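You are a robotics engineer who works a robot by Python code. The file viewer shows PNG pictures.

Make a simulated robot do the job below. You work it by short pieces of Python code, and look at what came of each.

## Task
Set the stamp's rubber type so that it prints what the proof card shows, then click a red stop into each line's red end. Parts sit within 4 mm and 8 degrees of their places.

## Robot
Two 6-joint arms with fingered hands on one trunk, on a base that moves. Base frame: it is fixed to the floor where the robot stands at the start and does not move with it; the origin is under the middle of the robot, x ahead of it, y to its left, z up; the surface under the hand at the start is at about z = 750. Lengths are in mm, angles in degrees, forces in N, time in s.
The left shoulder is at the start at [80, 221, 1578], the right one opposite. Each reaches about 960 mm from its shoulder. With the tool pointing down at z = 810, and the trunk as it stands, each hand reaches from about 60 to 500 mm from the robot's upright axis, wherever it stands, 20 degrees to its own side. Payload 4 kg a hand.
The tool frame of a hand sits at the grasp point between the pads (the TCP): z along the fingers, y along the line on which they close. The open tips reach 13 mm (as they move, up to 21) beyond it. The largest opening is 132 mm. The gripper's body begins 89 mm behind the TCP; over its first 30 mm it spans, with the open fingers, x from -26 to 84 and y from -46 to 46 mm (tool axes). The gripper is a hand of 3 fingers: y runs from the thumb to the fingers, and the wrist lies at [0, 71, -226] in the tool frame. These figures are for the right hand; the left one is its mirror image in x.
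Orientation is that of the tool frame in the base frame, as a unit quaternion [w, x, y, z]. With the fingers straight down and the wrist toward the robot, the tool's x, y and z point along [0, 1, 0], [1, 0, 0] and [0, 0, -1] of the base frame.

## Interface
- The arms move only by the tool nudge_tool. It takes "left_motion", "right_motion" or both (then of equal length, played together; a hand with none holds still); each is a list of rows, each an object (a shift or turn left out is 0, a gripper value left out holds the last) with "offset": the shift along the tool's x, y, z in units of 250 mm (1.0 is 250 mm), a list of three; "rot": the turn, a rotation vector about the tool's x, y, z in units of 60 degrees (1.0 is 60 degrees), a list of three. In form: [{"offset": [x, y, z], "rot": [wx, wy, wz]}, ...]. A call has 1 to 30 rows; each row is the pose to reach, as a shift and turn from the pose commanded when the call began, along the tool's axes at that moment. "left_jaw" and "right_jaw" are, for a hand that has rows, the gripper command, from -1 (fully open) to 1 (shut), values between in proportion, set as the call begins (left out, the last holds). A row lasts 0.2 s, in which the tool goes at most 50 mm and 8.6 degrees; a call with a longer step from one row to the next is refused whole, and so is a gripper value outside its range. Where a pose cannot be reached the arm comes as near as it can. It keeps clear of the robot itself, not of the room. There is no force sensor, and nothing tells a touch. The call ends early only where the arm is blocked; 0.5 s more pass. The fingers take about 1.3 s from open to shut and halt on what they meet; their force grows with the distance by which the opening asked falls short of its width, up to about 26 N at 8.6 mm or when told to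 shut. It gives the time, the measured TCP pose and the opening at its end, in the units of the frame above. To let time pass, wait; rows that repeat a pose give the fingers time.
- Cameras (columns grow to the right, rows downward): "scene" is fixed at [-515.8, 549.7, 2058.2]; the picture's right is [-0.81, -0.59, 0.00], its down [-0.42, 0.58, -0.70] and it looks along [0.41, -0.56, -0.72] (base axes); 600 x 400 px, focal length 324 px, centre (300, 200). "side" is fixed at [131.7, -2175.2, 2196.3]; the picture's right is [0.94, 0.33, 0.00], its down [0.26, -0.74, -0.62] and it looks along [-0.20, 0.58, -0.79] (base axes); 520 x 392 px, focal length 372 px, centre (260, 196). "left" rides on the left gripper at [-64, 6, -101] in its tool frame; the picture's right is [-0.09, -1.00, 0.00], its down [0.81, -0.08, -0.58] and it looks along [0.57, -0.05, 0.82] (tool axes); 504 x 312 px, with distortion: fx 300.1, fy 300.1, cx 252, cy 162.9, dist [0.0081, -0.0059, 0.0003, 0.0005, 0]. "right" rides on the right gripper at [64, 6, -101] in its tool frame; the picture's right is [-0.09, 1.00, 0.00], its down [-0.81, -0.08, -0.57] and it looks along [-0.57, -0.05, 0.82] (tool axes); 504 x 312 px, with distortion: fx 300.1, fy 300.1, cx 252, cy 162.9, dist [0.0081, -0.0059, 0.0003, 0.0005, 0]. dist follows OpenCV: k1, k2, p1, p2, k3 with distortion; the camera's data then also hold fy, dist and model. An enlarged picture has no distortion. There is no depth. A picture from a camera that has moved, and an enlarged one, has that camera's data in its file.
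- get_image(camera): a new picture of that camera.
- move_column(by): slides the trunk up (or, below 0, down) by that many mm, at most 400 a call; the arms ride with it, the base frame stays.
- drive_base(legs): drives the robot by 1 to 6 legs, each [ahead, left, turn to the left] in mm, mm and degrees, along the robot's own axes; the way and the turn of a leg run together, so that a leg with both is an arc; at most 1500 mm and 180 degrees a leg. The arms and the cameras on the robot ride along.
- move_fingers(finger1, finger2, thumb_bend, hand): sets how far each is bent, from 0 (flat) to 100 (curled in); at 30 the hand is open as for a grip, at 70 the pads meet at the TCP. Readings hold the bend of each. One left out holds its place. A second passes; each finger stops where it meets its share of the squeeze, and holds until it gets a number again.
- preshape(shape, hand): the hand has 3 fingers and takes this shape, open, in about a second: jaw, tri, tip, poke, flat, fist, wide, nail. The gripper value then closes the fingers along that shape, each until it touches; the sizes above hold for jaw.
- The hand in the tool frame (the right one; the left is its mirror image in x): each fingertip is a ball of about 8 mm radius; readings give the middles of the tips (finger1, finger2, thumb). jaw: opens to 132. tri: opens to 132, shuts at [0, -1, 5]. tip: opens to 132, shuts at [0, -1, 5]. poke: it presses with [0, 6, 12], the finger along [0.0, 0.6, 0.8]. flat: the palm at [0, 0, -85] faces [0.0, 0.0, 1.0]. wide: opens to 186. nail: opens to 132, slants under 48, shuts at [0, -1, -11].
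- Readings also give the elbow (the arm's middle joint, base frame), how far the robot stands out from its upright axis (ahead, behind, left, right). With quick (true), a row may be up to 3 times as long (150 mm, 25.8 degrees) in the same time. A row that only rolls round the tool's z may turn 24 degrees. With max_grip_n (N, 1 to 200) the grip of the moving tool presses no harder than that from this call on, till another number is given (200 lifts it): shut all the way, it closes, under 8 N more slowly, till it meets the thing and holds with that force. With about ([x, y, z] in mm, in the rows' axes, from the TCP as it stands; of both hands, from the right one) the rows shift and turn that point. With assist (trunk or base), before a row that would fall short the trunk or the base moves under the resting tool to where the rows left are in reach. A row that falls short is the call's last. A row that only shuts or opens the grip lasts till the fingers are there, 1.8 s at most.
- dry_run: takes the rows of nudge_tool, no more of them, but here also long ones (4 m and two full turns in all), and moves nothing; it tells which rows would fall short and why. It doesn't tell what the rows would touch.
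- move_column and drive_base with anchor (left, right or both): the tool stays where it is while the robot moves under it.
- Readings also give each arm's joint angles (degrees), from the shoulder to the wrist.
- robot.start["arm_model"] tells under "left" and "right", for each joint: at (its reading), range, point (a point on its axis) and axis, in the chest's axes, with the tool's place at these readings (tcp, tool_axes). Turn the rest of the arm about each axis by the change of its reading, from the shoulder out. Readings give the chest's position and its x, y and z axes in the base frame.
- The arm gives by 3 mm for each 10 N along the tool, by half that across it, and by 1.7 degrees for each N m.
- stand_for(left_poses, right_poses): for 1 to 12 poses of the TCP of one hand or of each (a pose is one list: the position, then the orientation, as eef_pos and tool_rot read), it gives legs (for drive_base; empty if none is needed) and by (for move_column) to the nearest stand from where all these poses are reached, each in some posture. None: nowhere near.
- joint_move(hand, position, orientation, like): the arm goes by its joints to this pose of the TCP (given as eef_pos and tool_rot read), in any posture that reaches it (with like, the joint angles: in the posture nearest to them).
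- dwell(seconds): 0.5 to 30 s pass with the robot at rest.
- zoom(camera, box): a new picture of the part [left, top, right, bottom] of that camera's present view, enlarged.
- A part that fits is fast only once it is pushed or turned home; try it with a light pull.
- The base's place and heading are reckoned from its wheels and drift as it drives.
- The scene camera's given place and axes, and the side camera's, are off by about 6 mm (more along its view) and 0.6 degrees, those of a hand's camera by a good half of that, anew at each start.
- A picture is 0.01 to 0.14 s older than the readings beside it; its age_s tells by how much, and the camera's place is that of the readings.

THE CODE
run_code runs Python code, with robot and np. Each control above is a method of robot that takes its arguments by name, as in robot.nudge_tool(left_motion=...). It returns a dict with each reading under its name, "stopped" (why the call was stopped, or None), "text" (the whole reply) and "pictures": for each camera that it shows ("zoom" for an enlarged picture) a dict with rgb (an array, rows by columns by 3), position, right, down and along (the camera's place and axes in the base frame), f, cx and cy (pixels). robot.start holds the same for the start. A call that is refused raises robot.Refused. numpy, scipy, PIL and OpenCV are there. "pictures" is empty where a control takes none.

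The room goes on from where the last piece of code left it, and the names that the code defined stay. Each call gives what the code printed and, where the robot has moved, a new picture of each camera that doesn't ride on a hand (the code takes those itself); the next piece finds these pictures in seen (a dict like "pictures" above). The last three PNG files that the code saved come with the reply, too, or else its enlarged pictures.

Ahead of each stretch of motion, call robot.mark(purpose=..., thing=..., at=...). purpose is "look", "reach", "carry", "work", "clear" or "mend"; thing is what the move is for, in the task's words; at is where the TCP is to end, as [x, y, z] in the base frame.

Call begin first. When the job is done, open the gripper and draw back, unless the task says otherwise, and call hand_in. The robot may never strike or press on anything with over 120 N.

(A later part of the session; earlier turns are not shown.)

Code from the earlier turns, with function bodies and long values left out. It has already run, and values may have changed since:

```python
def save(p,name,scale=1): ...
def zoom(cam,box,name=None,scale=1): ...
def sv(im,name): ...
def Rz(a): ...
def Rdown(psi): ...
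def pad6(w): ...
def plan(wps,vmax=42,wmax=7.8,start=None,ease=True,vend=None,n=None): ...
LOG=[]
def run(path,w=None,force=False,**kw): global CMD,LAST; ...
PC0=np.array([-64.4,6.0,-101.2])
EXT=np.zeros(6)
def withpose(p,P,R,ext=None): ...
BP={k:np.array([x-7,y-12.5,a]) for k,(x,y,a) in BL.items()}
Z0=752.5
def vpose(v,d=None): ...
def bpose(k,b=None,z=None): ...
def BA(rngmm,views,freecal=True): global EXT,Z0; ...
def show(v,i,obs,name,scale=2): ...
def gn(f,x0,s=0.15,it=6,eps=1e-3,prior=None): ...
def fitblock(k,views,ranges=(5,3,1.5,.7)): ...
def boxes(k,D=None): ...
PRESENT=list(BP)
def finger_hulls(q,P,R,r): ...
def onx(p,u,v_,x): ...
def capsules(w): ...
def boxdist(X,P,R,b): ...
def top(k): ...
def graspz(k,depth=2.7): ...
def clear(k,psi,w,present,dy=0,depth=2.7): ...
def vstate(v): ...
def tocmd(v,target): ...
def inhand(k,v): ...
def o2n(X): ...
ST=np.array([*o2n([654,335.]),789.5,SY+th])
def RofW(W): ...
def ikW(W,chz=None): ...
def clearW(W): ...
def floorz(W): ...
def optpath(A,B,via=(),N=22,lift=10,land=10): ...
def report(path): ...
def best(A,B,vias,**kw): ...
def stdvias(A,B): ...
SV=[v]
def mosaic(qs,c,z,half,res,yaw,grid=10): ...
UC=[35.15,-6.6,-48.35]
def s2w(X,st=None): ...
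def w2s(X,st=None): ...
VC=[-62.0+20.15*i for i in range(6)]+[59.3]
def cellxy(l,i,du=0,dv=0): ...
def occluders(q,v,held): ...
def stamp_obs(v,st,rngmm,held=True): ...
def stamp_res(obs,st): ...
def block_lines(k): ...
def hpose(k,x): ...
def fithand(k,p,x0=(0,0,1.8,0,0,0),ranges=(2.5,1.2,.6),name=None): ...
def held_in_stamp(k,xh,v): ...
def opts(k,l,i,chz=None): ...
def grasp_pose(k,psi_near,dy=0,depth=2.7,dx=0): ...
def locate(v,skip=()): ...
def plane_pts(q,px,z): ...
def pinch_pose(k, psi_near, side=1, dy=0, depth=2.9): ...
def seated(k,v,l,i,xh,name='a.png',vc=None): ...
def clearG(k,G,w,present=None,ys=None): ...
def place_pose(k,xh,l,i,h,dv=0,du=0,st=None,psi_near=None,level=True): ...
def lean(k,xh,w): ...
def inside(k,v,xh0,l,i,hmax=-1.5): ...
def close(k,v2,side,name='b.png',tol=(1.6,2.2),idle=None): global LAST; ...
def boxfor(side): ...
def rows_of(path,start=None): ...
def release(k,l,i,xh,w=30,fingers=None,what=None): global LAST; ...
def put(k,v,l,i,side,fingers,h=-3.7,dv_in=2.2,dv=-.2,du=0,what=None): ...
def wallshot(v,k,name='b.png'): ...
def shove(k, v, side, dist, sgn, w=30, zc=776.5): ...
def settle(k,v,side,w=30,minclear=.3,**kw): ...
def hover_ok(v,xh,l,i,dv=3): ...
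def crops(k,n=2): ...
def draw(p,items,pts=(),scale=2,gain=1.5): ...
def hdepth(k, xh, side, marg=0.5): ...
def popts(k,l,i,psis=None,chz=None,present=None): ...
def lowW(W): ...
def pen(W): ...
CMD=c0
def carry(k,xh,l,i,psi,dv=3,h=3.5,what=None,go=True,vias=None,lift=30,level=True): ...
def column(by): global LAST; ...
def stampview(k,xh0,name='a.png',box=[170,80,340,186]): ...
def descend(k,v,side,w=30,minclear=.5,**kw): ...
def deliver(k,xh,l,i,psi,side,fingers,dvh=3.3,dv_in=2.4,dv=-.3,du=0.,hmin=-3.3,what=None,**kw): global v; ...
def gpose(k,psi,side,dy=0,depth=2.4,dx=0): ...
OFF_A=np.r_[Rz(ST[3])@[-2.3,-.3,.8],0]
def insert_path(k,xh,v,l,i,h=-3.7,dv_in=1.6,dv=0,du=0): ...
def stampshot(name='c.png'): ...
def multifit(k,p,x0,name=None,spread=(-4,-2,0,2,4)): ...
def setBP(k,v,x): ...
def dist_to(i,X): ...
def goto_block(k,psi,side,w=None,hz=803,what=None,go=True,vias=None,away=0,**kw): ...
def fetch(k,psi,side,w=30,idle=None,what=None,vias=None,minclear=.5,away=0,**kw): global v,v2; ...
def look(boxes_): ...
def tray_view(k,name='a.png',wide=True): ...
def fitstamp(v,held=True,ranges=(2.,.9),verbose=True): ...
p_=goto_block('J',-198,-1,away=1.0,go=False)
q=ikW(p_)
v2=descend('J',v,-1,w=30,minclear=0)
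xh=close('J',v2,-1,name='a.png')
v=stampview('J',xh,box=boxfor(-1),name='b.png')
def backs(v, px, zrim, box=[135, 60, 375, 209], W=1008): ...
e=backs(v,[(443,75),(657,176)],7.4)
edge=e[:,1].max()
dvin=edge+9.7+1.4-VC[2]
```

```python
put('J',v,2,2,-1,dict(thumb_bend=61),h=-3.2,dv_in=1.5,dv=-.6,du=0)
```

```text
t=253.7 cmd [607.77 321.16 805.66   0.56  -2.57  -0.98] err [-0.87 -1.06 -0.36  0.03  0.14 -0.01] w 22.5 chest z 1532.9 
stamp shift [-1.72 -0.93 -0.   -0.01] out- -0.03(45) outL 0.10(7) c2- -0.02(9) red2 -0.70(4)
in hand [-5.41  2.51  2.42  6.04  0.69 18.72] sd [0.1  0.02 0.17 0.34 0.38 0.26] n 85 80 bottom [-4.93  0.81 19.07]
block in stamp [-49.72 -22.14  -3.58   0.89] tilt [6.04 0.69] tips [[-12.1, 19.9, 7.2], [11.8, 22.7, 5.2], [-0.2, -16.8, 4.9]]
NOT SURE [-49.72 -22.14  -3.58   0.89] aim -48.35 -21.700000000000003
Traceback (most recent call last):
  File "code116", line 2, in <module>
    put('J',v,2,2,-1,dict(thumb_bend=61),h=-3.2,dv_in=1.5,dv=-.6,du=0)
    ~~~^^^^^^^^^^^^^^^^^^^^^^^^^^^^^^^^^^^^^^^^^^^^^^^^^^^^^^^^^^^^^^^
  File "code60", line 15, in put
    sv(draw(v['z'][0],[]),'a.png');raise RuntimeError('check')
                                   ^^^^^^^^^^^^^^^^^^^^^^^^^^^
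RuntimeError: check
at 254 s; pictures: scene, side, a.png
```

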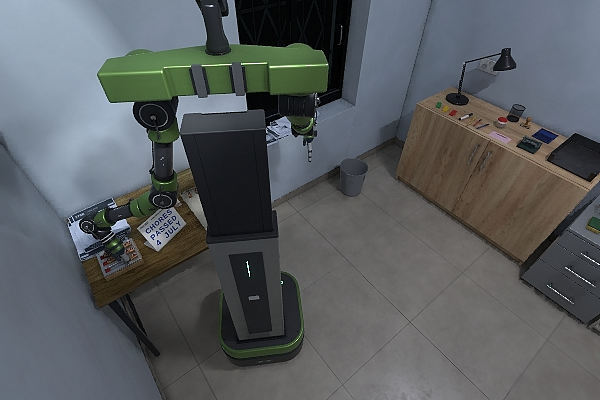

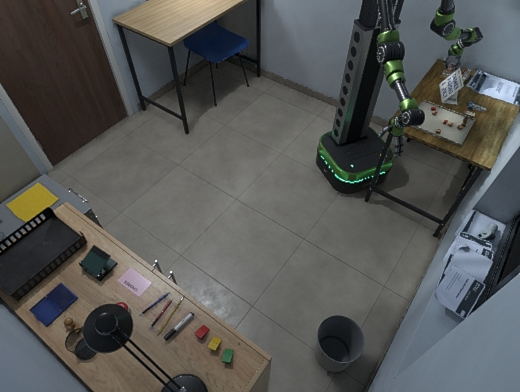

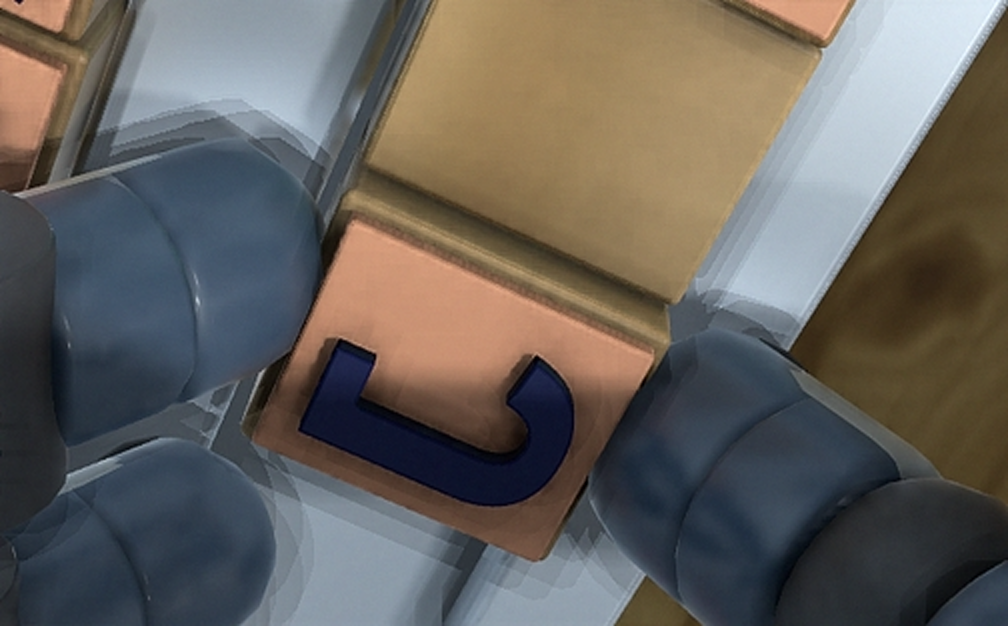

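```python
release('J',2,2,SV[-1]['xh'],fingers=dict(thumb_bend=61))
for k,ps in (('U',-175),('L',-166),('Y',-216)):
    G=gpose(k,ps,-1);print(k,G,clearG(k,G,30),clearG(k,G,30,ys=[None,14.6,None]))
popts('U',2,3);popts('L',2,4);popts('Y',2,5)
```

```text
[[-11.5, 21.5, 6.9], [11.8, 22.7, 5.2], [-0.1, -26.2, 4.7]] [62.0, 61.0, 61.0]
in hand [-4.7   2.28  3.67  3.    3.16 18.48] sd [0.11 0.03 0.2  0.35 0.45 0.27] n 83 77 bottom [-3.66  1.57 20.37]
seated J [-49.59 -20.95  -5.29   1.18] tilt [3.   3.16] | on the floor: [-49.93 -19.91  -7.32   1.18] aim -48.35 -21.700000000000003
U [ 704.22 -207.57  776.91 -175.46    0.      0.  ] [(18.3, 'Y', 3.7), (-5.9, 'Y', 7.3), (4.3, 'wall', 4.4)] [(18.3, 'Y', 3.7), (-4.0, 'Y', 4.0), (4.3, 'wall', 4.4)]
L [ 564.55 -318.74  776.91 -166.74    0.      0.  ] [(15.1, 'wall', 3.7), (-3.2, 'wall', 7.3), (29.3, 'wall', 4.4)] [(15.1, 'wall', 3.7), (-0.2, 'wall', 4.0), (29.3, 'wall', 4.4)]
Y [ 677.11 -242.98  776.91 -221.1     0.      0.  ] [(13.5, '7', 3.7), (-1.3, '7', 7.3), (17.7, 'wall', 4.4)] [(13.5, '7', 3.7), (4.6, '7', 4.0), (17.7, 'wall', 4.4)]
U  1 pick  147 q6 -30/-35 q7 -170 slack 85 (2.6, 'B') | place  -38 q1 86 q6 -87/-91 card 69 wall 130
U  0 pick  166 q6 -37/-41 q7 -132 slack 81 (4.2, 'wall') | place  -19 q1 88 q6 -96/-101 card 56 wall 102
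U -1 pick -175 q6 -49/-53 q7 -107 slack 70 (-5.9, 'Y') | place   -0 q1 91 q6 -103/-108 card 59 wall 73
U  1 pick  -33 q6 -89/-104 q7 4 slack -3 (4.0, 'wall') | place  142 q1 108 q6 -82/-86 card 95 wall 67
U  0 pick  -14 q6 -90/-103 q7 16 slack 1 (4.4, 'wall') | place  161 q1 108 q6 -71/-75 card 93 wall 87
U -1 pick    5 q6 -92/-101 q7 30 slack 10 (4.3, 'wall') | place  180 q1 106 q6 -58/-62 card 87 wall 98
L  1 pick  156 q6 -46/-50 q7 -113 slack 80 (18.9, 'wall') | place  -38 q1 88 q6 -86/-90 card 80 wall 110
L  0 pick  175 q6 -58/-62 q7 -93 slack 66 (6.0, 'wall') | place  -19 q1 89 q6 -95/-99 card 74 wall 82
L -1 pick -167 q6 -70/-74 q7 -78 slack 50 (-3.2, 'wall') | place   -0 q1 92 q6 -101/-106 card 77 wall 53
L  1 pick  -24 q6 -91/-101 q7 28 slack 7 (2.2, 'wall') | place  142 q1 109 q6 -82/-86 card 113 wall 47
L  0 pick   -5 q6 -90/-96 q7 42 slack 19 (15.3, 'wall') | place  161 q1 109 q6 -71/-75 card 111 wall 67
L -1 pick   13 q6 -84/-90 q7 56 slack 35 (15.2, 'wall') | place  180 q1 107 q6 -58/-62 card 105 wall 78
Y  1 pick  101 q6 -43/-48 q7 116 slack 70 (-7.8, 'U') | place  -38 q1 89 q6 -84/-89 card 98 wall 90
Y  0 pick  120 q6 -33/-38 q7 145 slack 79 (2.6, 'U') | place  -19 q1 91 q6 -93/-98 card 93 wall 62
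Y -1 pick  139 q6 -29/-35 q7 -172 slack 81 (-1.3, '7') | place   -0 q1 93 q6 -99/-104 card 95 wall 33
Y  1 pick  -79 q6 -89/-101 q7 -23 slack 2 (12.8, 'U') | place  142 q1 109 q6 -82/-86 card 131 wall 27
Y  0 pick  -60 q6 -89/-102 q7 -10 slack -6 (12.5, 'wall') | place  161 q1 109 q6 -71/-75 card 129 wall 47
Y -1 pick  -41 q6 -90/-102 q7 1 slack -8 (8.8, 'wall') | place  180 q1 107 q6 -58/-62 card 123 wall 57
at 255 s; pictures: scene, side, a.png
```

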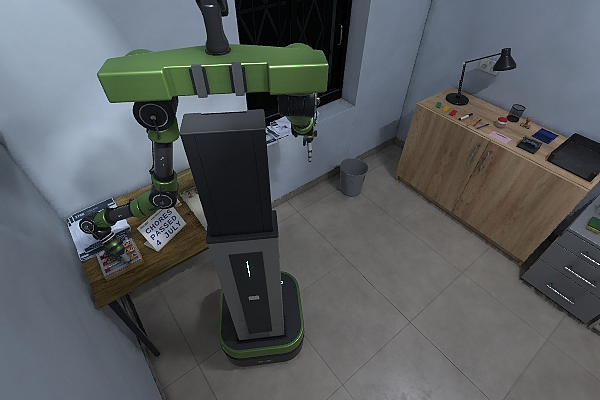

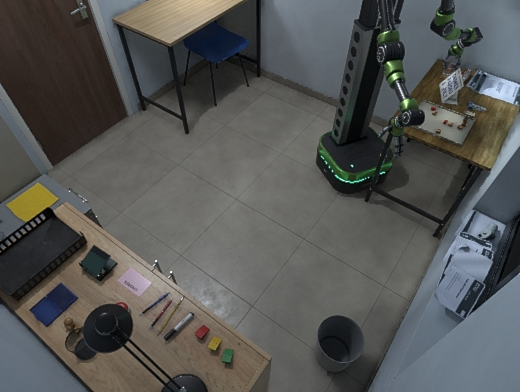

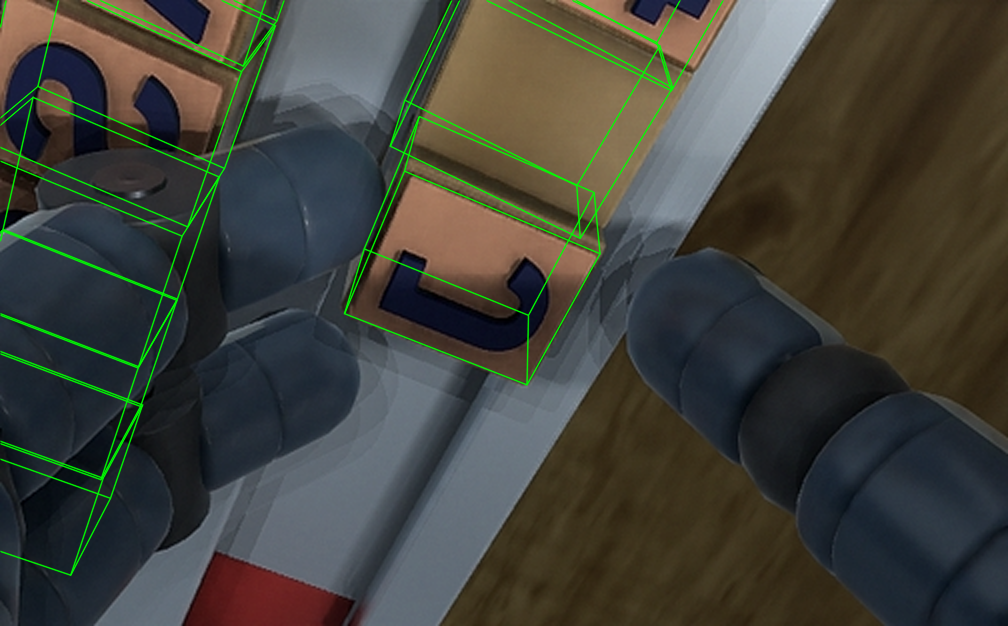

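```python
z=zoom('left',[190,80,320,180]);save(z,'b.png',1.8)
vv=SV[-1];P,R=vpose(vv)
for vc in (-22.5,-21):
  for hh in (-7.3,-5):
    Pb=s2w([UC[2]-.6,vc,hh+top('J')],vv['st']);x0=np.r_[R.T@(Pb-P),0,0,19.5]
    x=fithand('J',z,x0,(1.5,.8,.5));print(vc,hh,held_in_stamp('J',x,vv))
stampshot()
```

```text
in hand [-4.68  2.24  3.69  2.65  3.53 18.48] sd [0.11 0.03 0.19 0.36 0.46 0.27] n 83 74 bottom [-3.54  1.64 20.38]
-22.5 -7.3 [-49.56 -20.81  -5.3    1.19]
in hand [-5.36  2.22  2.46  2.83  1.75 18.6 ] sd [0.1  0.02 0.17 0.35 0.41 0.25] n 84 79 bottom [-4.72  1.49 19.17]
-22.5 -5 [-49.36 -21.97  -4.08   1.02]
in hand [-4.62  2.25  3.77  2.65  3.69 18.45] sd [0.11 0.03 0.19 0.35 0.47 0.27] n 83 73 bottom [-3.44  1.66 20.46]
-21 -7.3 [-49.57 -20.71  -5.38   1.23]
in hand [-5.31  2.22  2.53  2.93  1.87 18.52] sd [0.1  0.02 0.18 0.34 0.42 0.25] n 84 79 bottom [-4.64  1.47 19.24]
-21 -5 [-49.41 -21.9   -4.16   1.1 ]
at 255 s; pictures: b.png, c.png
```

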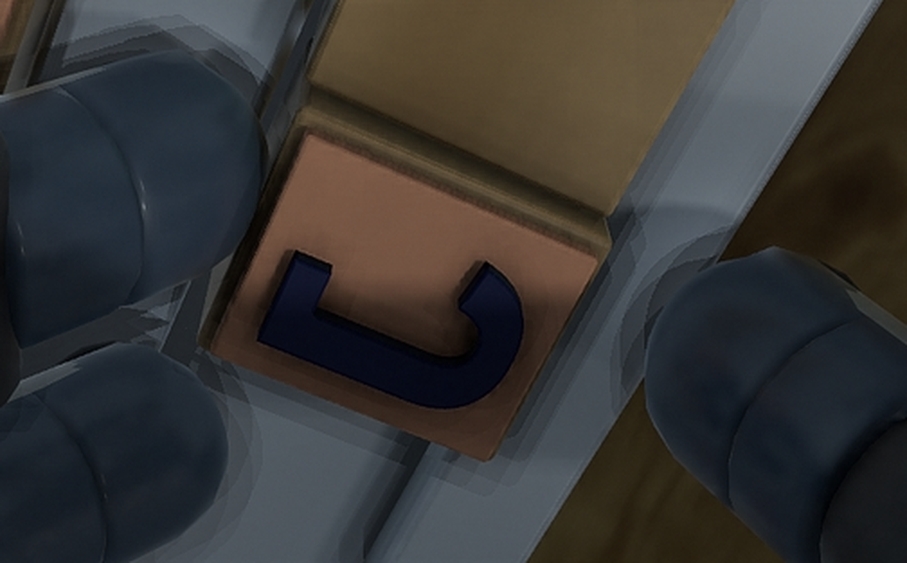

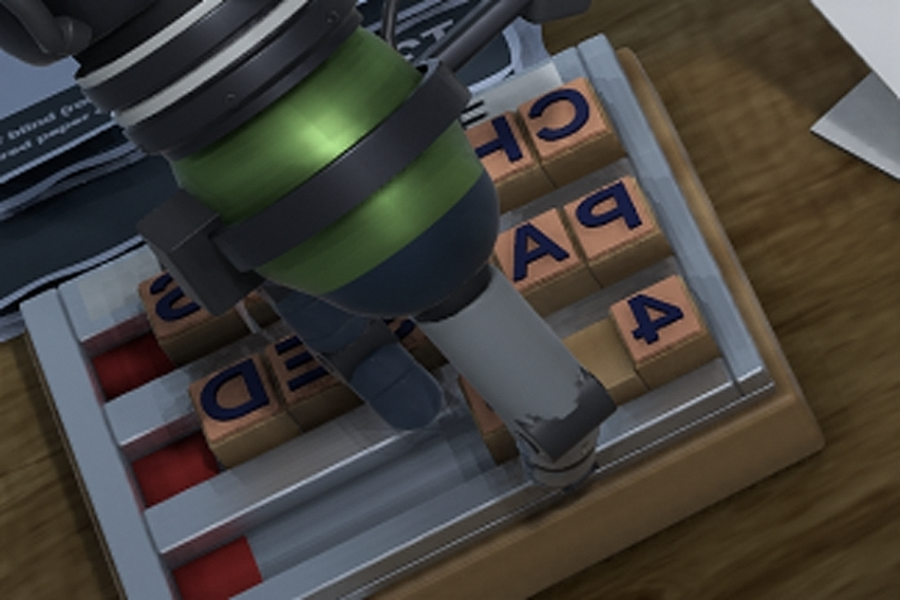

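```python
T=CMD+np.r_[Rz(ST[3])[:,0]*2.0+[0,0,.6],0,0,0]
robot.mark(purpose='clear',thing='letter J in line 3',at=[float(x) for x in T[:3]])
r=run(T[None]);print(r['left_fingertips'])
v=look([[160,70,350,188],[150,0,360,130],[0,0,230,143],[274,0,504,143],[115,55,395,229]]);fitstamp(v,verbose=True);SV.append(v)
seated('J',v,2,2,xh,vc=-22.2)
```

```text
t=255.6 cmd [609.66 320.51 806.26   0.56  -2.57  -0.98] err [-0.76 -0.61 -0.46 -0.05  0.14 -0.17] w 31.3 chest z 1532.9 
[[-12.2, 20.5, 7.3], [11.8, 22.7, 5.2], [-0.1, -26.2, 4.7]]
stamp shift [-1.44 -1.28 -0.01 -0.01] out- -0.09(39) c2+ 0.01(3) c2- 0.06(6) red2 -0.19(4)
in hand [-4.22  0.7   4.9   6.44 -0.86 18.29] sd [0.12 0.03 0.2  0.35 0.4  0.27] n 80 76 bottom [-4.17 -1.19 21.53]
seated J [-50.08 -21.37  -6.9    1.17] tilt [ 6.44 -0.86] | on the floor: [-50.16 -21.16  -7.3    1.17] aim -48.35 -21.700000000000003
at 256 s; pictures: scene, side, a.png
```

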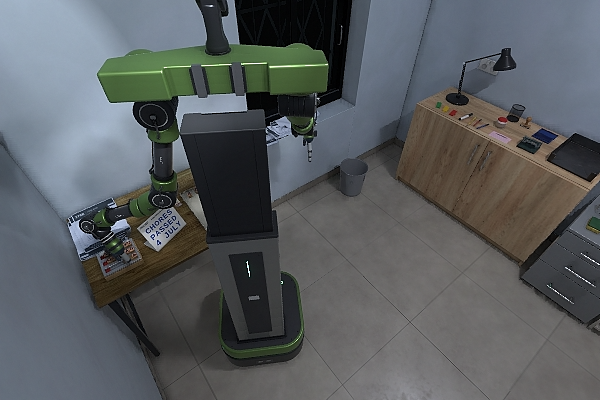

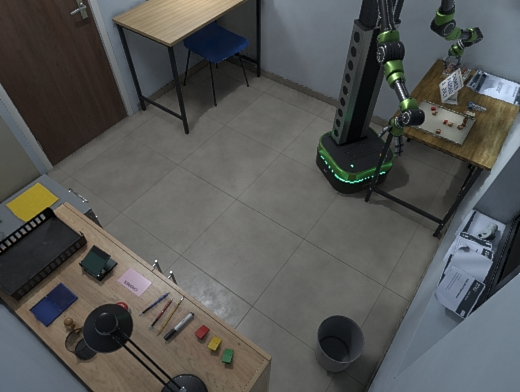

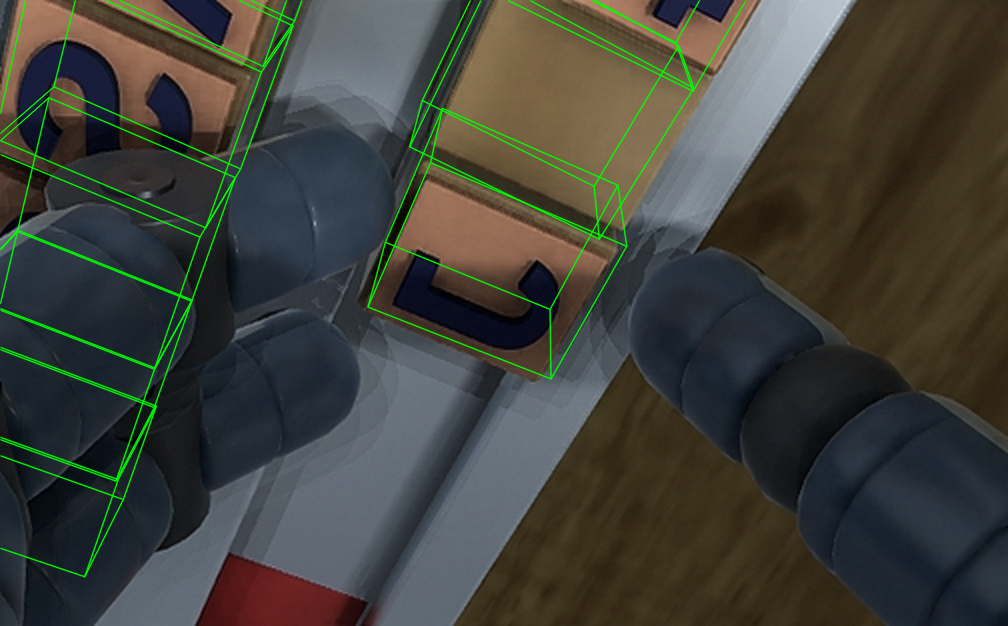

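```python
for k,ps in (('U',-175),('L',-166),('Y',-221)):
    G=gpose(k,ps,-1);print(k,[(y,clearG(k,G,30,ys=[None,y,None])[1][:2]) for y in (5,10,15,22,30,40,50,60,70)])
```

```text
U [(5, (2.3, 'Y')), (10, (-1.2, 'Y')), (15, (-4.3, 'Y')), (22, (-6.1, 'Y')), (30, (-2.7, 'Y')), (40, (1.6, 'Y')), (50, (-1.7, '7')), (60, (-8.7, '7')), (70, (-10.8, '7'))]
L [(5, (4.3, 'wall')), (10, (1.9, 'wall')), (15, (-0.3, 'wall')), (22, (-3.0, 'wall')), (30, (-4.1, 'wall')), (40, (-3.8, 'wall')), (50, (-0.3, 'wall')), (60, (4.3, 'wall')), (70, (9.3, 'wall'))]
Y [(5, (11.6, '7')), (10, (8.0, '7')), (15, (4.3, '7')), (22, (-0.8, '7')), (30, (-6.6, '7')), (40, (-10.8, '7')), (50, (-7.8, '7')), (60, (-3.8, '7')), (70, (-4.6, 'r1'))]
at 256 s; pictures: none, as the robot has not moved
```

```python
def gp2(k,psi0,side,dpsi,dx,dy=0):
    G=gpose(k,psi0,side);ps=G[3]+dpsi
    return pad6(np.r_[np.r_[BP[k][:2],G[2]]+Rdown(ps)@[-6.1*side+dx,.4+dy,0],ps])
for k,ps,pres in (('U',-175,PRESENT),('L',-166,PRESENT),('Y',-221,[x for x in PRESENT if x!='U'])):
    for dpsi in (0,-5,-10,-15,5,10):
        print(k,dpsi,'q7 %.0f'%ikW(gp2(k,ps,-1,dpsi,0)[None])[0,5],end=' ')
        for dx in (0,-1.5,-3):
            G=gp2(k,ps,-1,dpsi,dx)
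            print('| dx',dx,[clearG(k,G,30,pres,ys=[None,y,None])[1][0] for y in (10,15,22.7,30)],'own15',clearG(k,G,30,pres,ys=[None,15,None])[1][2],'th',clearG(k,G,30,pres)[2][0],end=' ')
        print()
```

```text
U 0 q7 -107 | dx 0 [-1.2, -4.3, -5.9, -2.7] own15 4.2 th 4.3 | dx -1.5 [-0.4, -3.3, -4.5, -1.4] own15 2.8 th 4.7 | dx -3 [0.6, -2.1, -3.0, -0.0] own15 1.3 th 5.2 
U -5 q7 -113 | dx 0 [-1.3, -3.8, -3.3, 0.4] own15 3.3 th 4.1 | dx -1.5 [-0.3, -2.5, -2.0, 1.7] own15 1.9 th 4.4 | dx -3 [0.8, -1.0, -0.7, 3.0] own15 0.4 th 4.8 
U -10 q7 -119 | dx 0 [-1.2, -2.6, -0.8, 3.5] own15 2.4 th 4.0 | dx -1.5 [0.0, -1.1, 0.4, 4.7] own15 0.9 th 4.3 | dx -3 [1.4, 0.4, 1.7, 5.9] own15 -0.5 th 4.6 
U -15 q7 -125 | dx 0 [-0.7, -1.2, 1.8, 6.6] own15 1.5 th 4.2 | dx -1.5 [0.7, 0.3, 2.9, 7.7] own15 0.1 th 4.3 | dx -3 [2.2, 1.8, 4.1, 8.8] own15 -1.3 th 4.5 
U 5 q7 -102 | dx 0 [-0.6, -4.3, -8.0, -5.8] own15 4.9 th 4.6 | dx -1.5 [-0.2, -3.6, -6.6, -4.4] own15 3.5 th 5.2 | dx -3 [0.5, -2.6, -5.1, -3.0] own15 2.1 th 5.8 
U 10 q7 -97 | dx 0 [0.2, -3.5, -8.8, -8.8] own15 5.4 th 5.2 | dx -1.5 [0.5, -3.2, -8.4, -7.3] own15 4.0 th 5.9 | dx -3 [0.8, -2.8, -7.3, -5.9] own15 2.7 th 6.6 
L 0 q7 -78 | dx 0 [1.9, -0.3, -3.2, -4.1] own15 4.2 th 29.3 | dx -1.5 [3.1, 0.8, -2.4, -4.1] own15 2.8 th 30.6 | dx -3 [4.3, 1.9, -1.5, -3.8] own15 1.3 th 31.9 
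L -5 q7 -81 | dx 0 [2.0, 0.0, -2.6, -4.0] own15 3.3 th 27.2 | dx -1.5 [3.2, 1.2, -1.6, -3.6] own15 1.9 th 28.6 | dx -3 [4.5, 2.4, -0.6, -2.9] own15 0.4 th 29.9 
L -10 q7 -86 | dx 0 [2.1, 0.5, -1.7, -3.4] own15 2.4 th 25.1 | dx -1.5 [3.4, 1.8, -0.6, -2.6] own15 0.9 th 26.5 | dx -3 [4.7, 3.1, 0.6, -1.6] own15 -0.5 th 27.9 
L -15 q7 -90 | dx 0 [2.5, 1.2, -0.6, -2.2] own15 1.5 th 23.0 | dx -1.5 [3.8, 2.5, 0.6, -1.1] own15 0.1 th 24.5 | dx -3 [5.2, 3.9, 1.9, 0.1] own15 -1.3 th 25.9 
L 5 q7 -74 | dx 0 [2.0, -0.5, -3.6, -4.1] own15 4.9 th 31.3 | dx -1.5 [3.1, 0.5, -3.0, -4.1] own15 3.5 th 32.5 | dx -3 [4.2, 1.6, -2.2, -4.1] own15 2.1 th 33.7 
L 10 q7 -70 | dx 0 [2.3, -0.6, -3.8, -4.1] own15 5.4 th 33.3 | dx -1.5 [3.3, 0.4, -3.4, -4.1] own15 4.0 th 34.4 | dx -3 [4.3, 1.4, -2.7, -4.1] own15 2.7 th 35.5 
Y 0 q7 -172 | dx 0 [8.0, 4.3, -1.3, -6.6] own15 4.2 th 17.7 | dx -1.5 [8.4, 4.8, -0.8, -6.1] own15 2.8 th 17.2 | dx -3 [8.9, 5.3, -0.3, -5.6] own15 1.3 th 16.7 
Y -5 q7 176 | dx 0 [7.5, 4.0, -1.5, -6.6] own15 3.3 th 19.1 | dx -1.5 [8.1, 4.5, -0.9, -6.1] own15 1.9 th 18.5 | dx -3 [8.6, 5.1, -0.4, -5.1] own15 0.4 th 17.9 
Y -10 q7 165 | dx 0 [7.2, 3.8, -1.5, -6.0] own15 2.4 th 20.7 | dx -1.5 [7.8, 4.4, -0.8, -4.8] own15 0.9 th 20.0 | dx -3 [8.5, 5.1, 0.2, -3.5] own15 -0.5 th 19.2 
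Y -15 q7 154 | dx 0 [7.0, 3.7, -0.9, -3.9] own15 1.5 th 22.4 | dx -1.5 [7.8, 4.5, 0.1, -2.4] own15 0.1 th 21.6 | dx -3 [8.6, 5.4, 1.2, -0.9] own15 -1.3 th 20.7 
Y 5 q7 -161 | dx 0 [8.6, 4.9, -0.8, -6.3] own15 4.9 th 16.5 | dx -1.5 [9.0, 5.2, -0.5, -5.9] own15 3.5 th 16.1 | dx -3 [9.3, 5.6, -0.1, -5.5] own15 2.1 th 15.7 
Y 10 q7 -151 | dx 0 [9.4, 5.6, -0.2, -5.7] own15 5.4 th 15.5 | dx -1.5 [9.6, 5.9, 0.1, -5.4] own15 4.0 th 15.2 | dx -3 [9.9, 6.1, 0.3, -5.1] own15 2.7 th 14.9
at 256 s; pictures: none, as the robot has not moved
```

```python
print(robot.start['arm_model']['left'].keys() if isinstance(robot.start['arm_model']['left'],dict) else '')
try: print([j['range'] for j in robot.start['arm_model']['left']['joints']])
except Exception as e: print(robot.start['arm_model']['left'])
for k,ps,pres in (('U',-213,PRESENT),('L',-204,PRESENT),('Y',101,[x for x in PRESENT if x!='U'])):
    for dpsi in (0,4,8):
        G=gp2(k,ps,1,dpsi,0);print(k,dpsi,G[3].round(),'q7',ikW(np.array([G,G+[0,0,36,0,0,0]]))[:,5].round(),clearG(k,G,30,pres),clearG(k,G,30,pres,ys=[29.5,None,None])[0])
print([(np.round(s['cmd'][3]),np.round(s['r']['left_bend']).tolist(),np.round(s['b'][:2]).tolist()) for s in SV if 'b' in s])
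```

```text
dict_keys(['at', 'range', 'point', 'axis', 'slides', 'tcp', 'tool_axes'])
{'at': [0.0, 39.06, 0.0, 36.97, 0.0, -115.95, 0.0], 'range': [[-107.0, 107.0], [-66.0, 124.0], [0.0, 0.0], [2.0, 147.0], [-164.0, 164.0], [-115.0, 115.0], [-172.0, 172.0]], 'point': [[74.0, 221.4, 103.9], [74.4, 221.4, 0.3], [145.6, 221.3, -86.8], [341.1, 221.3, -266.0], [438.3, 221.3, -328.9], [664.2, 221.2, -384.3], [619.5, 221.2, -438.1]], 'axis': [[-0.0036, 0.0003, 1.0], [0.0, -1.0, 0.0003], [0.0, 0.0, 0.0], [0.0, -1.0, 0.0003], [-0.9713, 0.0001, 0.2381], [0.0, -1.0, 0.0003], [0.639, 0.0002, 0.7692]], 'slides': [False, False, False, False, False, False, False], 'tcp': [594.6, 221.2, -610.2], 'tool_axes': [[0.0, 1.0, -0.0003], [1.0, 0.0, 0.0049], [0.0049, -0.0003, -1.0]]}
U 0 -213.0 q7 [-170. -172.] [(2.6, 'B', 7.3), (21.3, 'Y', 3.7), (4.0, 'wall', 4.4)] (3.3, 'B', 11.9)
U 4 -209.0 q7 [-162. -164.] [(4.3, 'B', 6.7), (19.8, 'Y', 3.8), (4.0, 'wall', 4.5)] (5.7, 'B', 11.6)
U 8 -205.0 q7 [-153. -157.] [(6.0, 'B', 6.3), (18.2, 'Y', 3.7), (4.1, 'wall', 4.4)] (8.1, 'B', 11.5)
L 0 -204.0 q7 [-113. -119.] [(43.0, 'wall', 7.3), (18.9, 'wall', 3.7), (25.7, 'wall', 4.4)] (43.7, 'wall', 11.9)
L 4 -200.0 q7 [-109. -114.] [(41.5, 'wall', 6.7), (17.3, 'wall', 3.8), (27.4, 'wall', 4.5)] (41.7, 'wall', 11.6)
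L 8 -196.0 q7 [-104. -110.] [(39.9, 'wall', 6.3), (15.7, 'wall', 3.7), (29.0, 'wall', 4.4)] (39.7, 'wall', 11.5)
Y 0 101.0 q7 [116. 121.] [(30.3, 'B', 7.3), (19.2, '7', 3.7), (21.6, 'wall', 4.4)] (24.8, 'B', 11.9)
Y 4 105.0 q7 [121. 126.] [(30.5, 'B', 6.7), (17.5, '7', 3.8), (20.3, 'wall', 4.5)] (25.3, 'B', 11.6)
Y 8 109.0 q7 [126. 132.] [(30.9, 'B', 6.3), (15.8, '7', 3.7), (19.1, 'wall', 4.4)] (26.3, 'B', 11.5)
[(np.float64(142.0), [61.0, 64.0, 66.0], [36.0, -38.0]), (np.float64(141.0), [61.0, 64.0, 66.0], [35.0, -41.0]), (np.float64(142.0), [61.0, 63.0, 66.0], [35.0, -17.0]), (np.float64(141.0), [61.0, 63.0, 66.0], [36.0, -22.0]), (np.float64(181.0), [63.0, 57.0, 67.0], [35.0, 1.0]), (np.float64(181.0), [63.0, 57.0, 67.0], [35.0, -1.0]), (np.float64(141.0), [61.0, 63.0, 67.0], [36.0, 22.0]), (np.float64(140.0), [61.0, 63.0, 67.0], [35.0, 19.0]), (np.float64(141.0), [61.0, 63.0, 67.0], [35.0, 42.0]), (np.float64(141.0), [61.0, 63.0, 67.0], [36.0, 39.0]), (np.float64(-39.0), [61.0, 64.0, 66.0], [-3.0, -58.0]), (np.float64(-39.0), [61.0, 64.0, 66.0], [-2.0, -58.0]), (np.float64(-39.0), [61.0, 64.0, 66.0], [-8.0, -61.0]), (np.float64(-39.0), [61.0, 64.0, 66.0], [-6.0, -61.0]), (np.float64(141.0), [61.0, 64.0, 66.0], [-8.0, -38.0]), (np.float64(140.0), [61.0, 63.0, 66.0], [-6.0, -41.0]), (np.float64(140.0), [61.0, 63.0, 67.0], [-7.0, -18.0]), (np.float64(140.0), [61.0, 63.0, 67.0], [-6.0, -21.0]), (np.float64(-0.0), [63.0, 61.0, 67.0], [-7.0, 2.0]), (np.float64(-1.0), [63.0, 61.0, 67.0], [-7.0, -1.0]), (np.float64(139.0), [61.0, 63.0, 66.0], [-6.0, 23.0]), (np.float64(138.0), [61.0, 64.0, 66.0], [-6.0, 19.0]), (np.float64(141.0), [61.0, 63.0, 67.0], [-7.0, 42.0]), (np.float64(140.0), [61.0, 63.0, 67.0], [-7.0, 37.0]), (np.float64(-41.0), [61.0, 63.0, 67.0], [-46.0, -59.0]),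 (np.float64(-40.0), [61.0, 63.0, 67.0], [-49.0, -61.0]), (np.float64(1.0), [64.0, 61.0, 67.0], [-51.0, -38.0]), (np.float64(2.0), [64.0, 61.0, 66.0], [-49.0, -42.0]), (np.float64(1.0), [63.0, 61.0, 67.0], [-47.0, -18.0]), (np.float64(1.0), [62.0, 61.0, 67.0], [-50.0, -22.0])]
at 256 s; pictures: none, as the robot has not moved
```

```python
_gpose0=gpose
def gpose(k,psi,side,dy=0,depth=2.4,dx=0,skew=0):
    G=_gpose0(k,psi-skew,side,0,depth,0)
    if side==0: return _gpose0(k,psi,side,dy,depth,dx)
    ps=G[3]+skew
    return pad6(np.r_[np.r_[BP[k][:2],G[2]]+Rdown(ps)@[-6.1*side-dx,.4+dy,0]*[1,1,0],ps]) if False else pad6(np.r_[np.r_[BP[k][:2],G[2]]+Rdown(ps)@[-6.1*side+dx,.4+dy,0],ps])
def descend(k,v,side,w=30,minclear=.5,ys=None,jaw=True,**kw):
    G0=gpose(k,CMD[3],side,**kw);c=clearG(k,G0,w,ys=ys);print('clearance',c);assert min(x[0] for x in c)>minclear
    G=tocmd(v,G0);G[2]=G0[2]+.1+.35*(G[2]-G0[2]);p_=plan([np.r_[G[:2],CMD[2]-10,G[3:]],G],vmax=10);r=run(p_,w=w if jaw else None)
    v2=look([boxfor(side)]);b0=BP[k].copy();want=Rdown(G0[3]).T@(np.r_[b0[:2],Z0+top(k)]-G0[:3]);yaw=-18.7*side+kw.get('skew',0)
    x=fithand(k,v2['z'][0],np.r_[want,0,0,yaw],name='a.png');c=x[:3]-(PC0+EXT[3:]);x[:3]+=c/c[2]*(want[2]-x[2])*.4
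    v2['ih']=(x[:3],x[5]);v2['want']=want;v2['n']=99 if np.abs(x[3:5]).max()<3 and abs(x[5]-yaw)<4 else 0;print('before closing',x,'want',want)
    return v2
KW=dict(skew=-13,dx=-2,dy=1)
G=gpose('U',-188,-1,**KW);print(G,clearG('U',G,30),Rdown(G[3]).T@(np.r_[BP['U'][:2],Z0+16.7]-G[:3]))
for dx in (-2,2): 
    G=gpose('U',-188,-1,skew=-13,dx=dx,dy=1);print(dx,clearG('U',G,30),Rdown(G[3]).T@(np.r_[BP['U'][:2],Z0+16.7]-G[:3]))
```

```text
[ 702.15 -205.31  776.91 -188.46    0.      0.  ] [(23.5, 'B', 4.7), (3.0, 'Y', 5.5), (5.2, 'wall', 3.0)] [-4.1  -1.4   2.44]
-2 [(23.5, 'B', 4.7), (3.0, 'Y', 5.5), (5.2, 'wall', 3.0)] [-4.1  -1.4   2.44]
2 [(21.6, 'Y', 4.3), (-0.2, 'Y', 8.1), (4.7, 'wall', 3.4)] [-8.1  -1.4   2.44]
at 256 s; pictures: none, as the robot has not moved
```

```python
goto_block('U',-188,-1,away=0.3,**KW)
v=tray_view('U');print(v['ok'],v['n'],BP['U'],BP['Y'])
G=gpose('U',-188,-1,**KW);print(G,clearG('U',G,30))
stampshot()
```

```text
costs [np.float64(6.9), np.float64(7.1)]
n=29 q1 2..91 q5 42 q6 -111.0..-45 q7 128 slack 83 step 9 card 20 wall 93 zmax 891 tilt 8 low 26
t=262.1 cmd [ 702.15 -205.31  803.   -188.46    0.      0.  ] err [-0.15  0.51 -1.3   0.02 -0.15  0.17] w 29.9 chest z 1532.2 
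U 82 [0.9 0.3 0.3]; Y 34 [ 1.6  1.8 -0.5]; located [-0.   -0.    0.1   0.   -0.11 -0.19] sd [0.06 0.1  0.19] n 106 99 ['U', 'Y', 'r1']
U edges 82 moved [0.94 0.31 0.48] at [ 705.07 -201.15  166.32]
True 83 [ 705.07 -201.15  166.31] [ 682.99 -236.89  119.68]
[ 703.12 -205.02  776.91 -187.99    0.      0.  ] [(22.9, 'B', 4.7), (1.9, 'Y', 5.5), (4.5, 'wall', 3.0)]
at 262 s; pictures: scene, side, a.png, c.png
```

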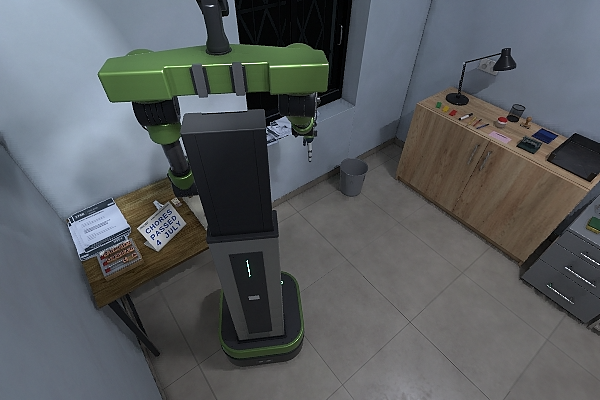

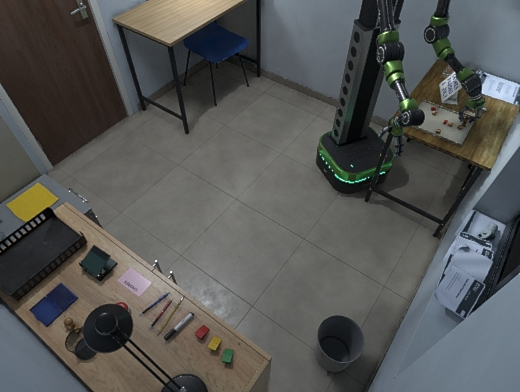

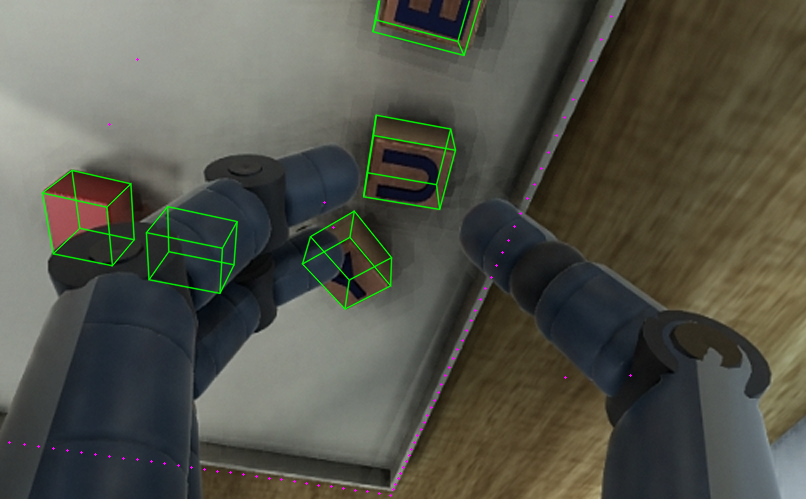

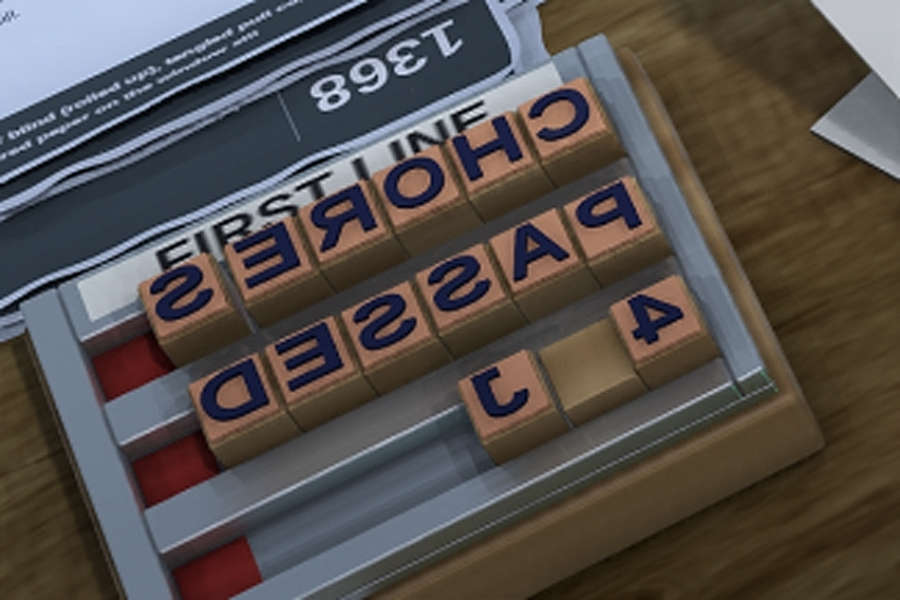

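```python
KW=dict(skew=-14,dx=-2,dy=1)
v2=descend('U',v,-1,w=30,minclear=1,**KW)
```

```text
clearance [(22.5, 'B', 4.6), (2.4, 'Y', 5.5), (4.5, 'wall', 3.0)]
t=264.1 cmd [ 702.52 -205.16  777.45 -189.15    0.      0.  ] err [-0.02  0.26  1.15  0.06 -0.16  0.01] w 28.0 chest z 1532.2 
in hand [-4.51 -1.82  2.85 -1.95 -0.32  5.34] sd [0.08 0.04 0.15 0.36 0.15 0.23] n 105 89 bottom [-4.63 -1.26 19.58]
before closing [-4.61 -1.81  2.67 -1.95 -0.32  5.34] want [-4.1 -1.4  2.4]
at 264 s; pictures: scene, side, a.png
```

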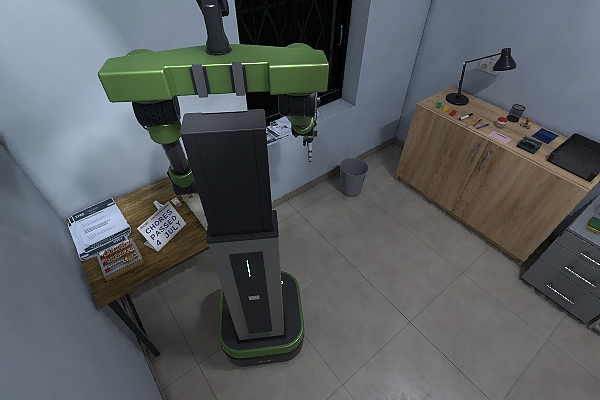

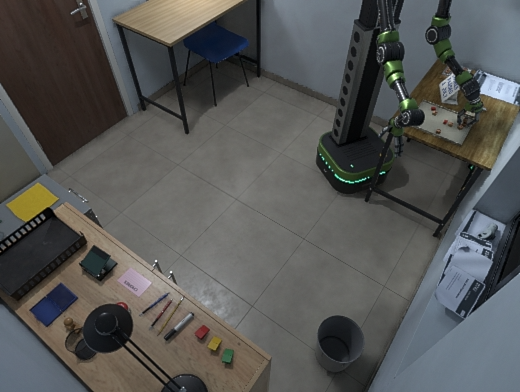

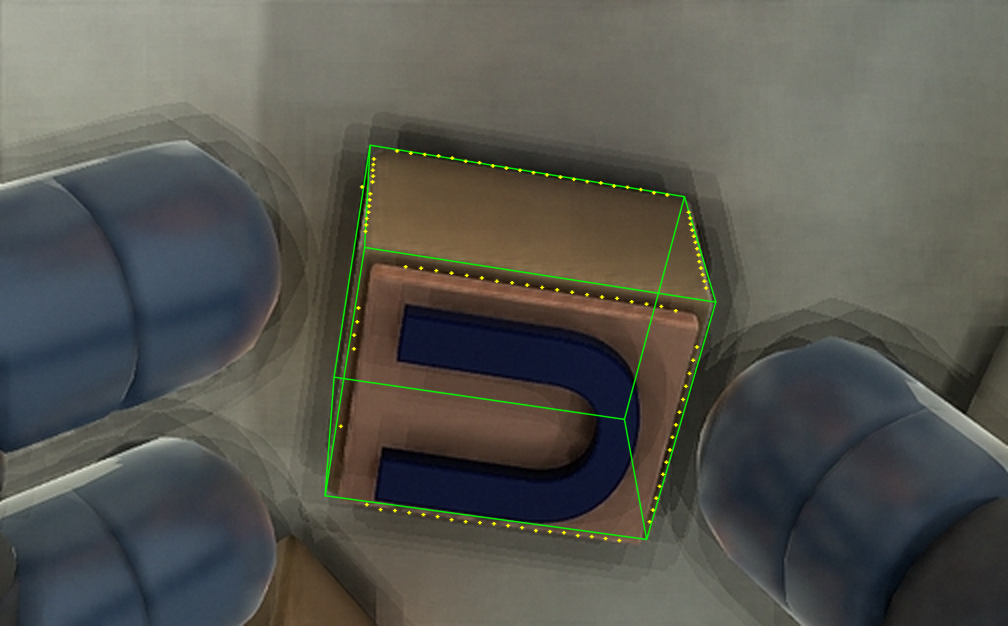

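```python
r=robot.move_fingers(finger1=72,thumb_bend=72,hand='left');LAST=r;print(r['left_fingertips'],r['left_bend'])
z=zoom('left',boxfor(-1))
xs=[fithand('U',z,np.r_[-4.6,-1,2.7,0,0,y0],(3,2,1,.6)) for y0 in (5,12,19)]
xh=xs[0];q=withpose(z,np.zeros(3),np.eye(3));sv(draw(q,[('U',*hpose('U',xh))],scale=1.3),'b.png')
```

```text
[[-12.3, 18.7, 5.8], [11.8, 22.7, 5.2], [-0.2, -16.7, 5.2]] [63.0, 61.0, 67.0]
in hand [-4.56  1.64  3.06  0.95 -0.19 10.29] sd [0.08 0.03 0.14 0.31 0.15 0.23] n 106 92 bottom [-4.59  1.36 19.8 ]
in hand [-4.58  1.66  3.03  0.55 -0.24 10.65] sd [0.08 0.03 0.14 0.31 0.15 0.23] n 105 91 bottom [-4.63  1.49 19.77]
in hand [-4.59  1.73  3.05 -0.41 -0.31 11.39] sd [0.08 0.03 0.15 0.31 0.16 0.23] n 108 98 bottom [-4.69  1.84 19.79]
at 265 s; pictures: scene, side, b.png
```

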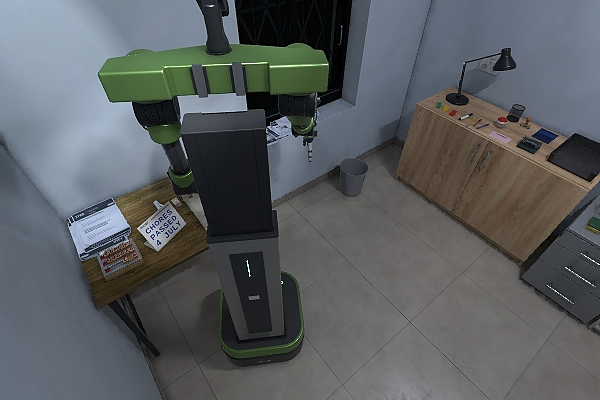

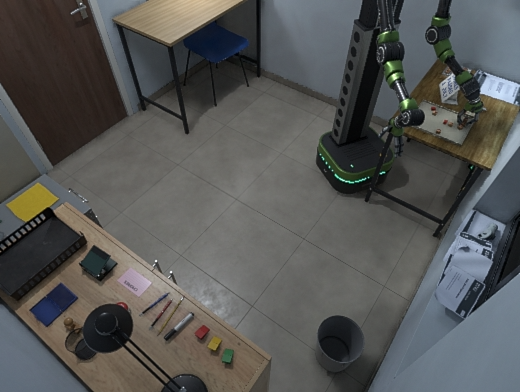

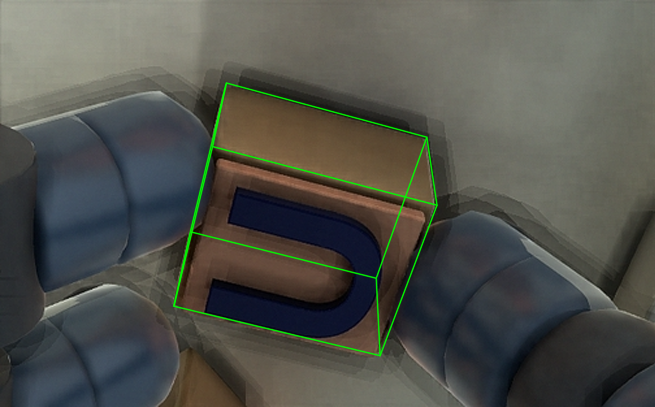

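```python
xh=xs[1].copy();xh[5]=13;xh[3:5]=0
OFF=OFF_A+np.r_[Rz(ST[3])[:2,0]*.8,0,0]
r=carry('U',xh,2,3,-6,dv=4.5,h=4)
z=zoom('left',boxfor(-1));xh=fithand('U',z,xh,(3,2,1,.6))
v=stampview('U',xh,box=boxfor(-1),name='b.png');print('h',hdepth('U',v['xh'],-1),hover_ok(v,xh,2,3,4.5),v['st'])
```

```text
costs [np.float64(6.7), np.float64(7.2)]
n=28 q1 5..90 q5 40 q6 -111.0..-43 q7 127 slack 73 step 10 card 23 wall 77 zmax 944 tilt 2 low 19
t=271.4 cmd [617.79 343.37 815.18  -6.08   0.    -0.  ] err [ 0.41  1.13 -0.38 -0.24 -0.08  0.09] w 22.3 chest z 1532.5 
in hand [-3.8   1.91  4.17  1.1  -0.39 11.57] sd [0.08 0.03 0.15 0.27 0.16 0.23] n 115 107 bottom [-3.88  1.58 20.91]
stamp shift [-1.53 -0.79 -0.03  0.  ] out- 0.00(39) c2+ -0.25(5) outL 0.10(10) c2- -0.05(5) red2 -0.55(3)
in hand [-3.59  1.84  4.57  0.89 -0.48 11.36] sd [0.08 0.03 0.14 0.27 0.15 0.22] n 112 104 bottom [-3.71  1.56 21.3 ]
block in stamp [-48.44   5.03   3.51   1.39] tilt [ 0.89 -0.48] tips [[-12.3, 18.7, 5.8], [11.8, 22.7, 5.2], [-0.2, -16.7, 5.2]]
hover ok
h -6.8297988809103725 True [663.5  319.59 790.58 -19.08]
at 271 s; pictures: scene, side, b.png
```

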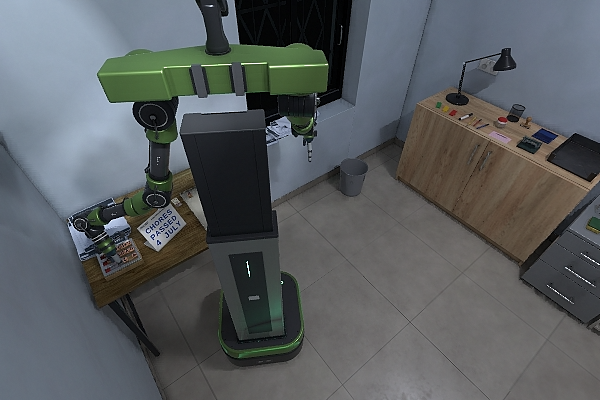

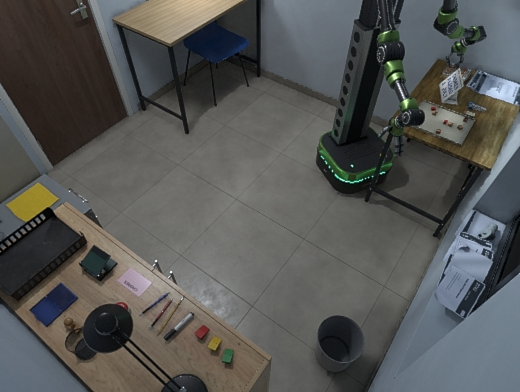

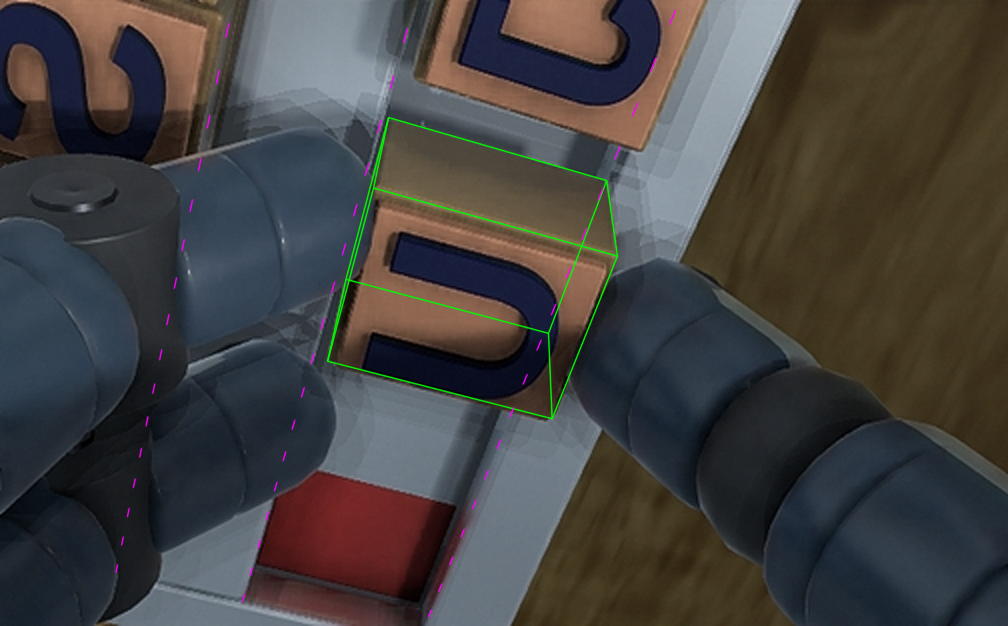

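```python
def rayfix(k,v,z):
    x=v['xh'];c=np.array(x[:3])-(PC0+EXT[3:]);x[:3]+=c/c[2]*(z-x[2]);v['b']=held_in_stamp(k,x,v);print('block',v['b'],x)
rayfix('U',v,3.4)
e=backs(v,[(415,75),(647,150)],9.2);print(e)
edge=e[:,1].max();dvin=edge+9.7+1.5-VC[3];print(dvin)
assert 0.3<dvin<4.2
p_=insert_path('U',v['xh'],v,2,3,h=-3.6,dv_in=max(dvin,2),dv=-.9,du=.5);print(np.round(p_,1),lean('U',v['xh'],p_[-1]))
r=run(p_);x0=v['xh'].copy();v=stampview('U',x0,box=boxfor(-1),name='a.png');inside('U',v,x0,2,3)
```

```text
block [-48.32   4.61   4.28   1.39] [-4.26  1.88  3.4   0.89 -0.48 11.36]
[[-37.54 -11.54   9.2 ]
 [-61.19 -11.38   9.2 ]]
1.3737406297239332
[[617.  339.3 813.   -7.5   0.   -0. ]
 [617.  339.3 811.5  -7.5   0.   -0. ]
 [616.8 338.8 809.4  -7.5   0.   -0. ]
 [616.4 337.4 807.7  -7.5   0.   -0. ]
 [616.1 336.6 807.3  -7.5   0.   -0. ]] 1.015777739337605
t=272.6 cmd [616.07 336.57 807.3   -7.48   0.    -0.  ] err [1.13 1.23 1.5  0.26 0.   0.  ] w 22.3 chest z 1532.5 
stamp shift [-1.54  0.83  0.08 -0.02] out- -0.09(40) outL 0.55(12) c2+ 0.11(6) c2- 0.01(5) red2 -0.50(4)
in hand [-3.87  1.47  3.6   1.84 -1.69 11.98] sd [0.11 0.03 0.19 0.38 0.36 0.28] n 83 79 bottom [-4.31  0.88 20.32]
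block in stamp [-47.85  -3.52  -2.47  -0.2 ] tilt [ 1.84 -1.69] tips [[-12.3, 18.7, 5.8], [11.8, 22.7, 5.2], [-0.2, -16.7, 5.2]]
inside [-47.85  -3.52  -2.47  -0.2 ] aim -48.35 -1.5500000000000043
at 273 s; pictures: scene, side, a.png
```

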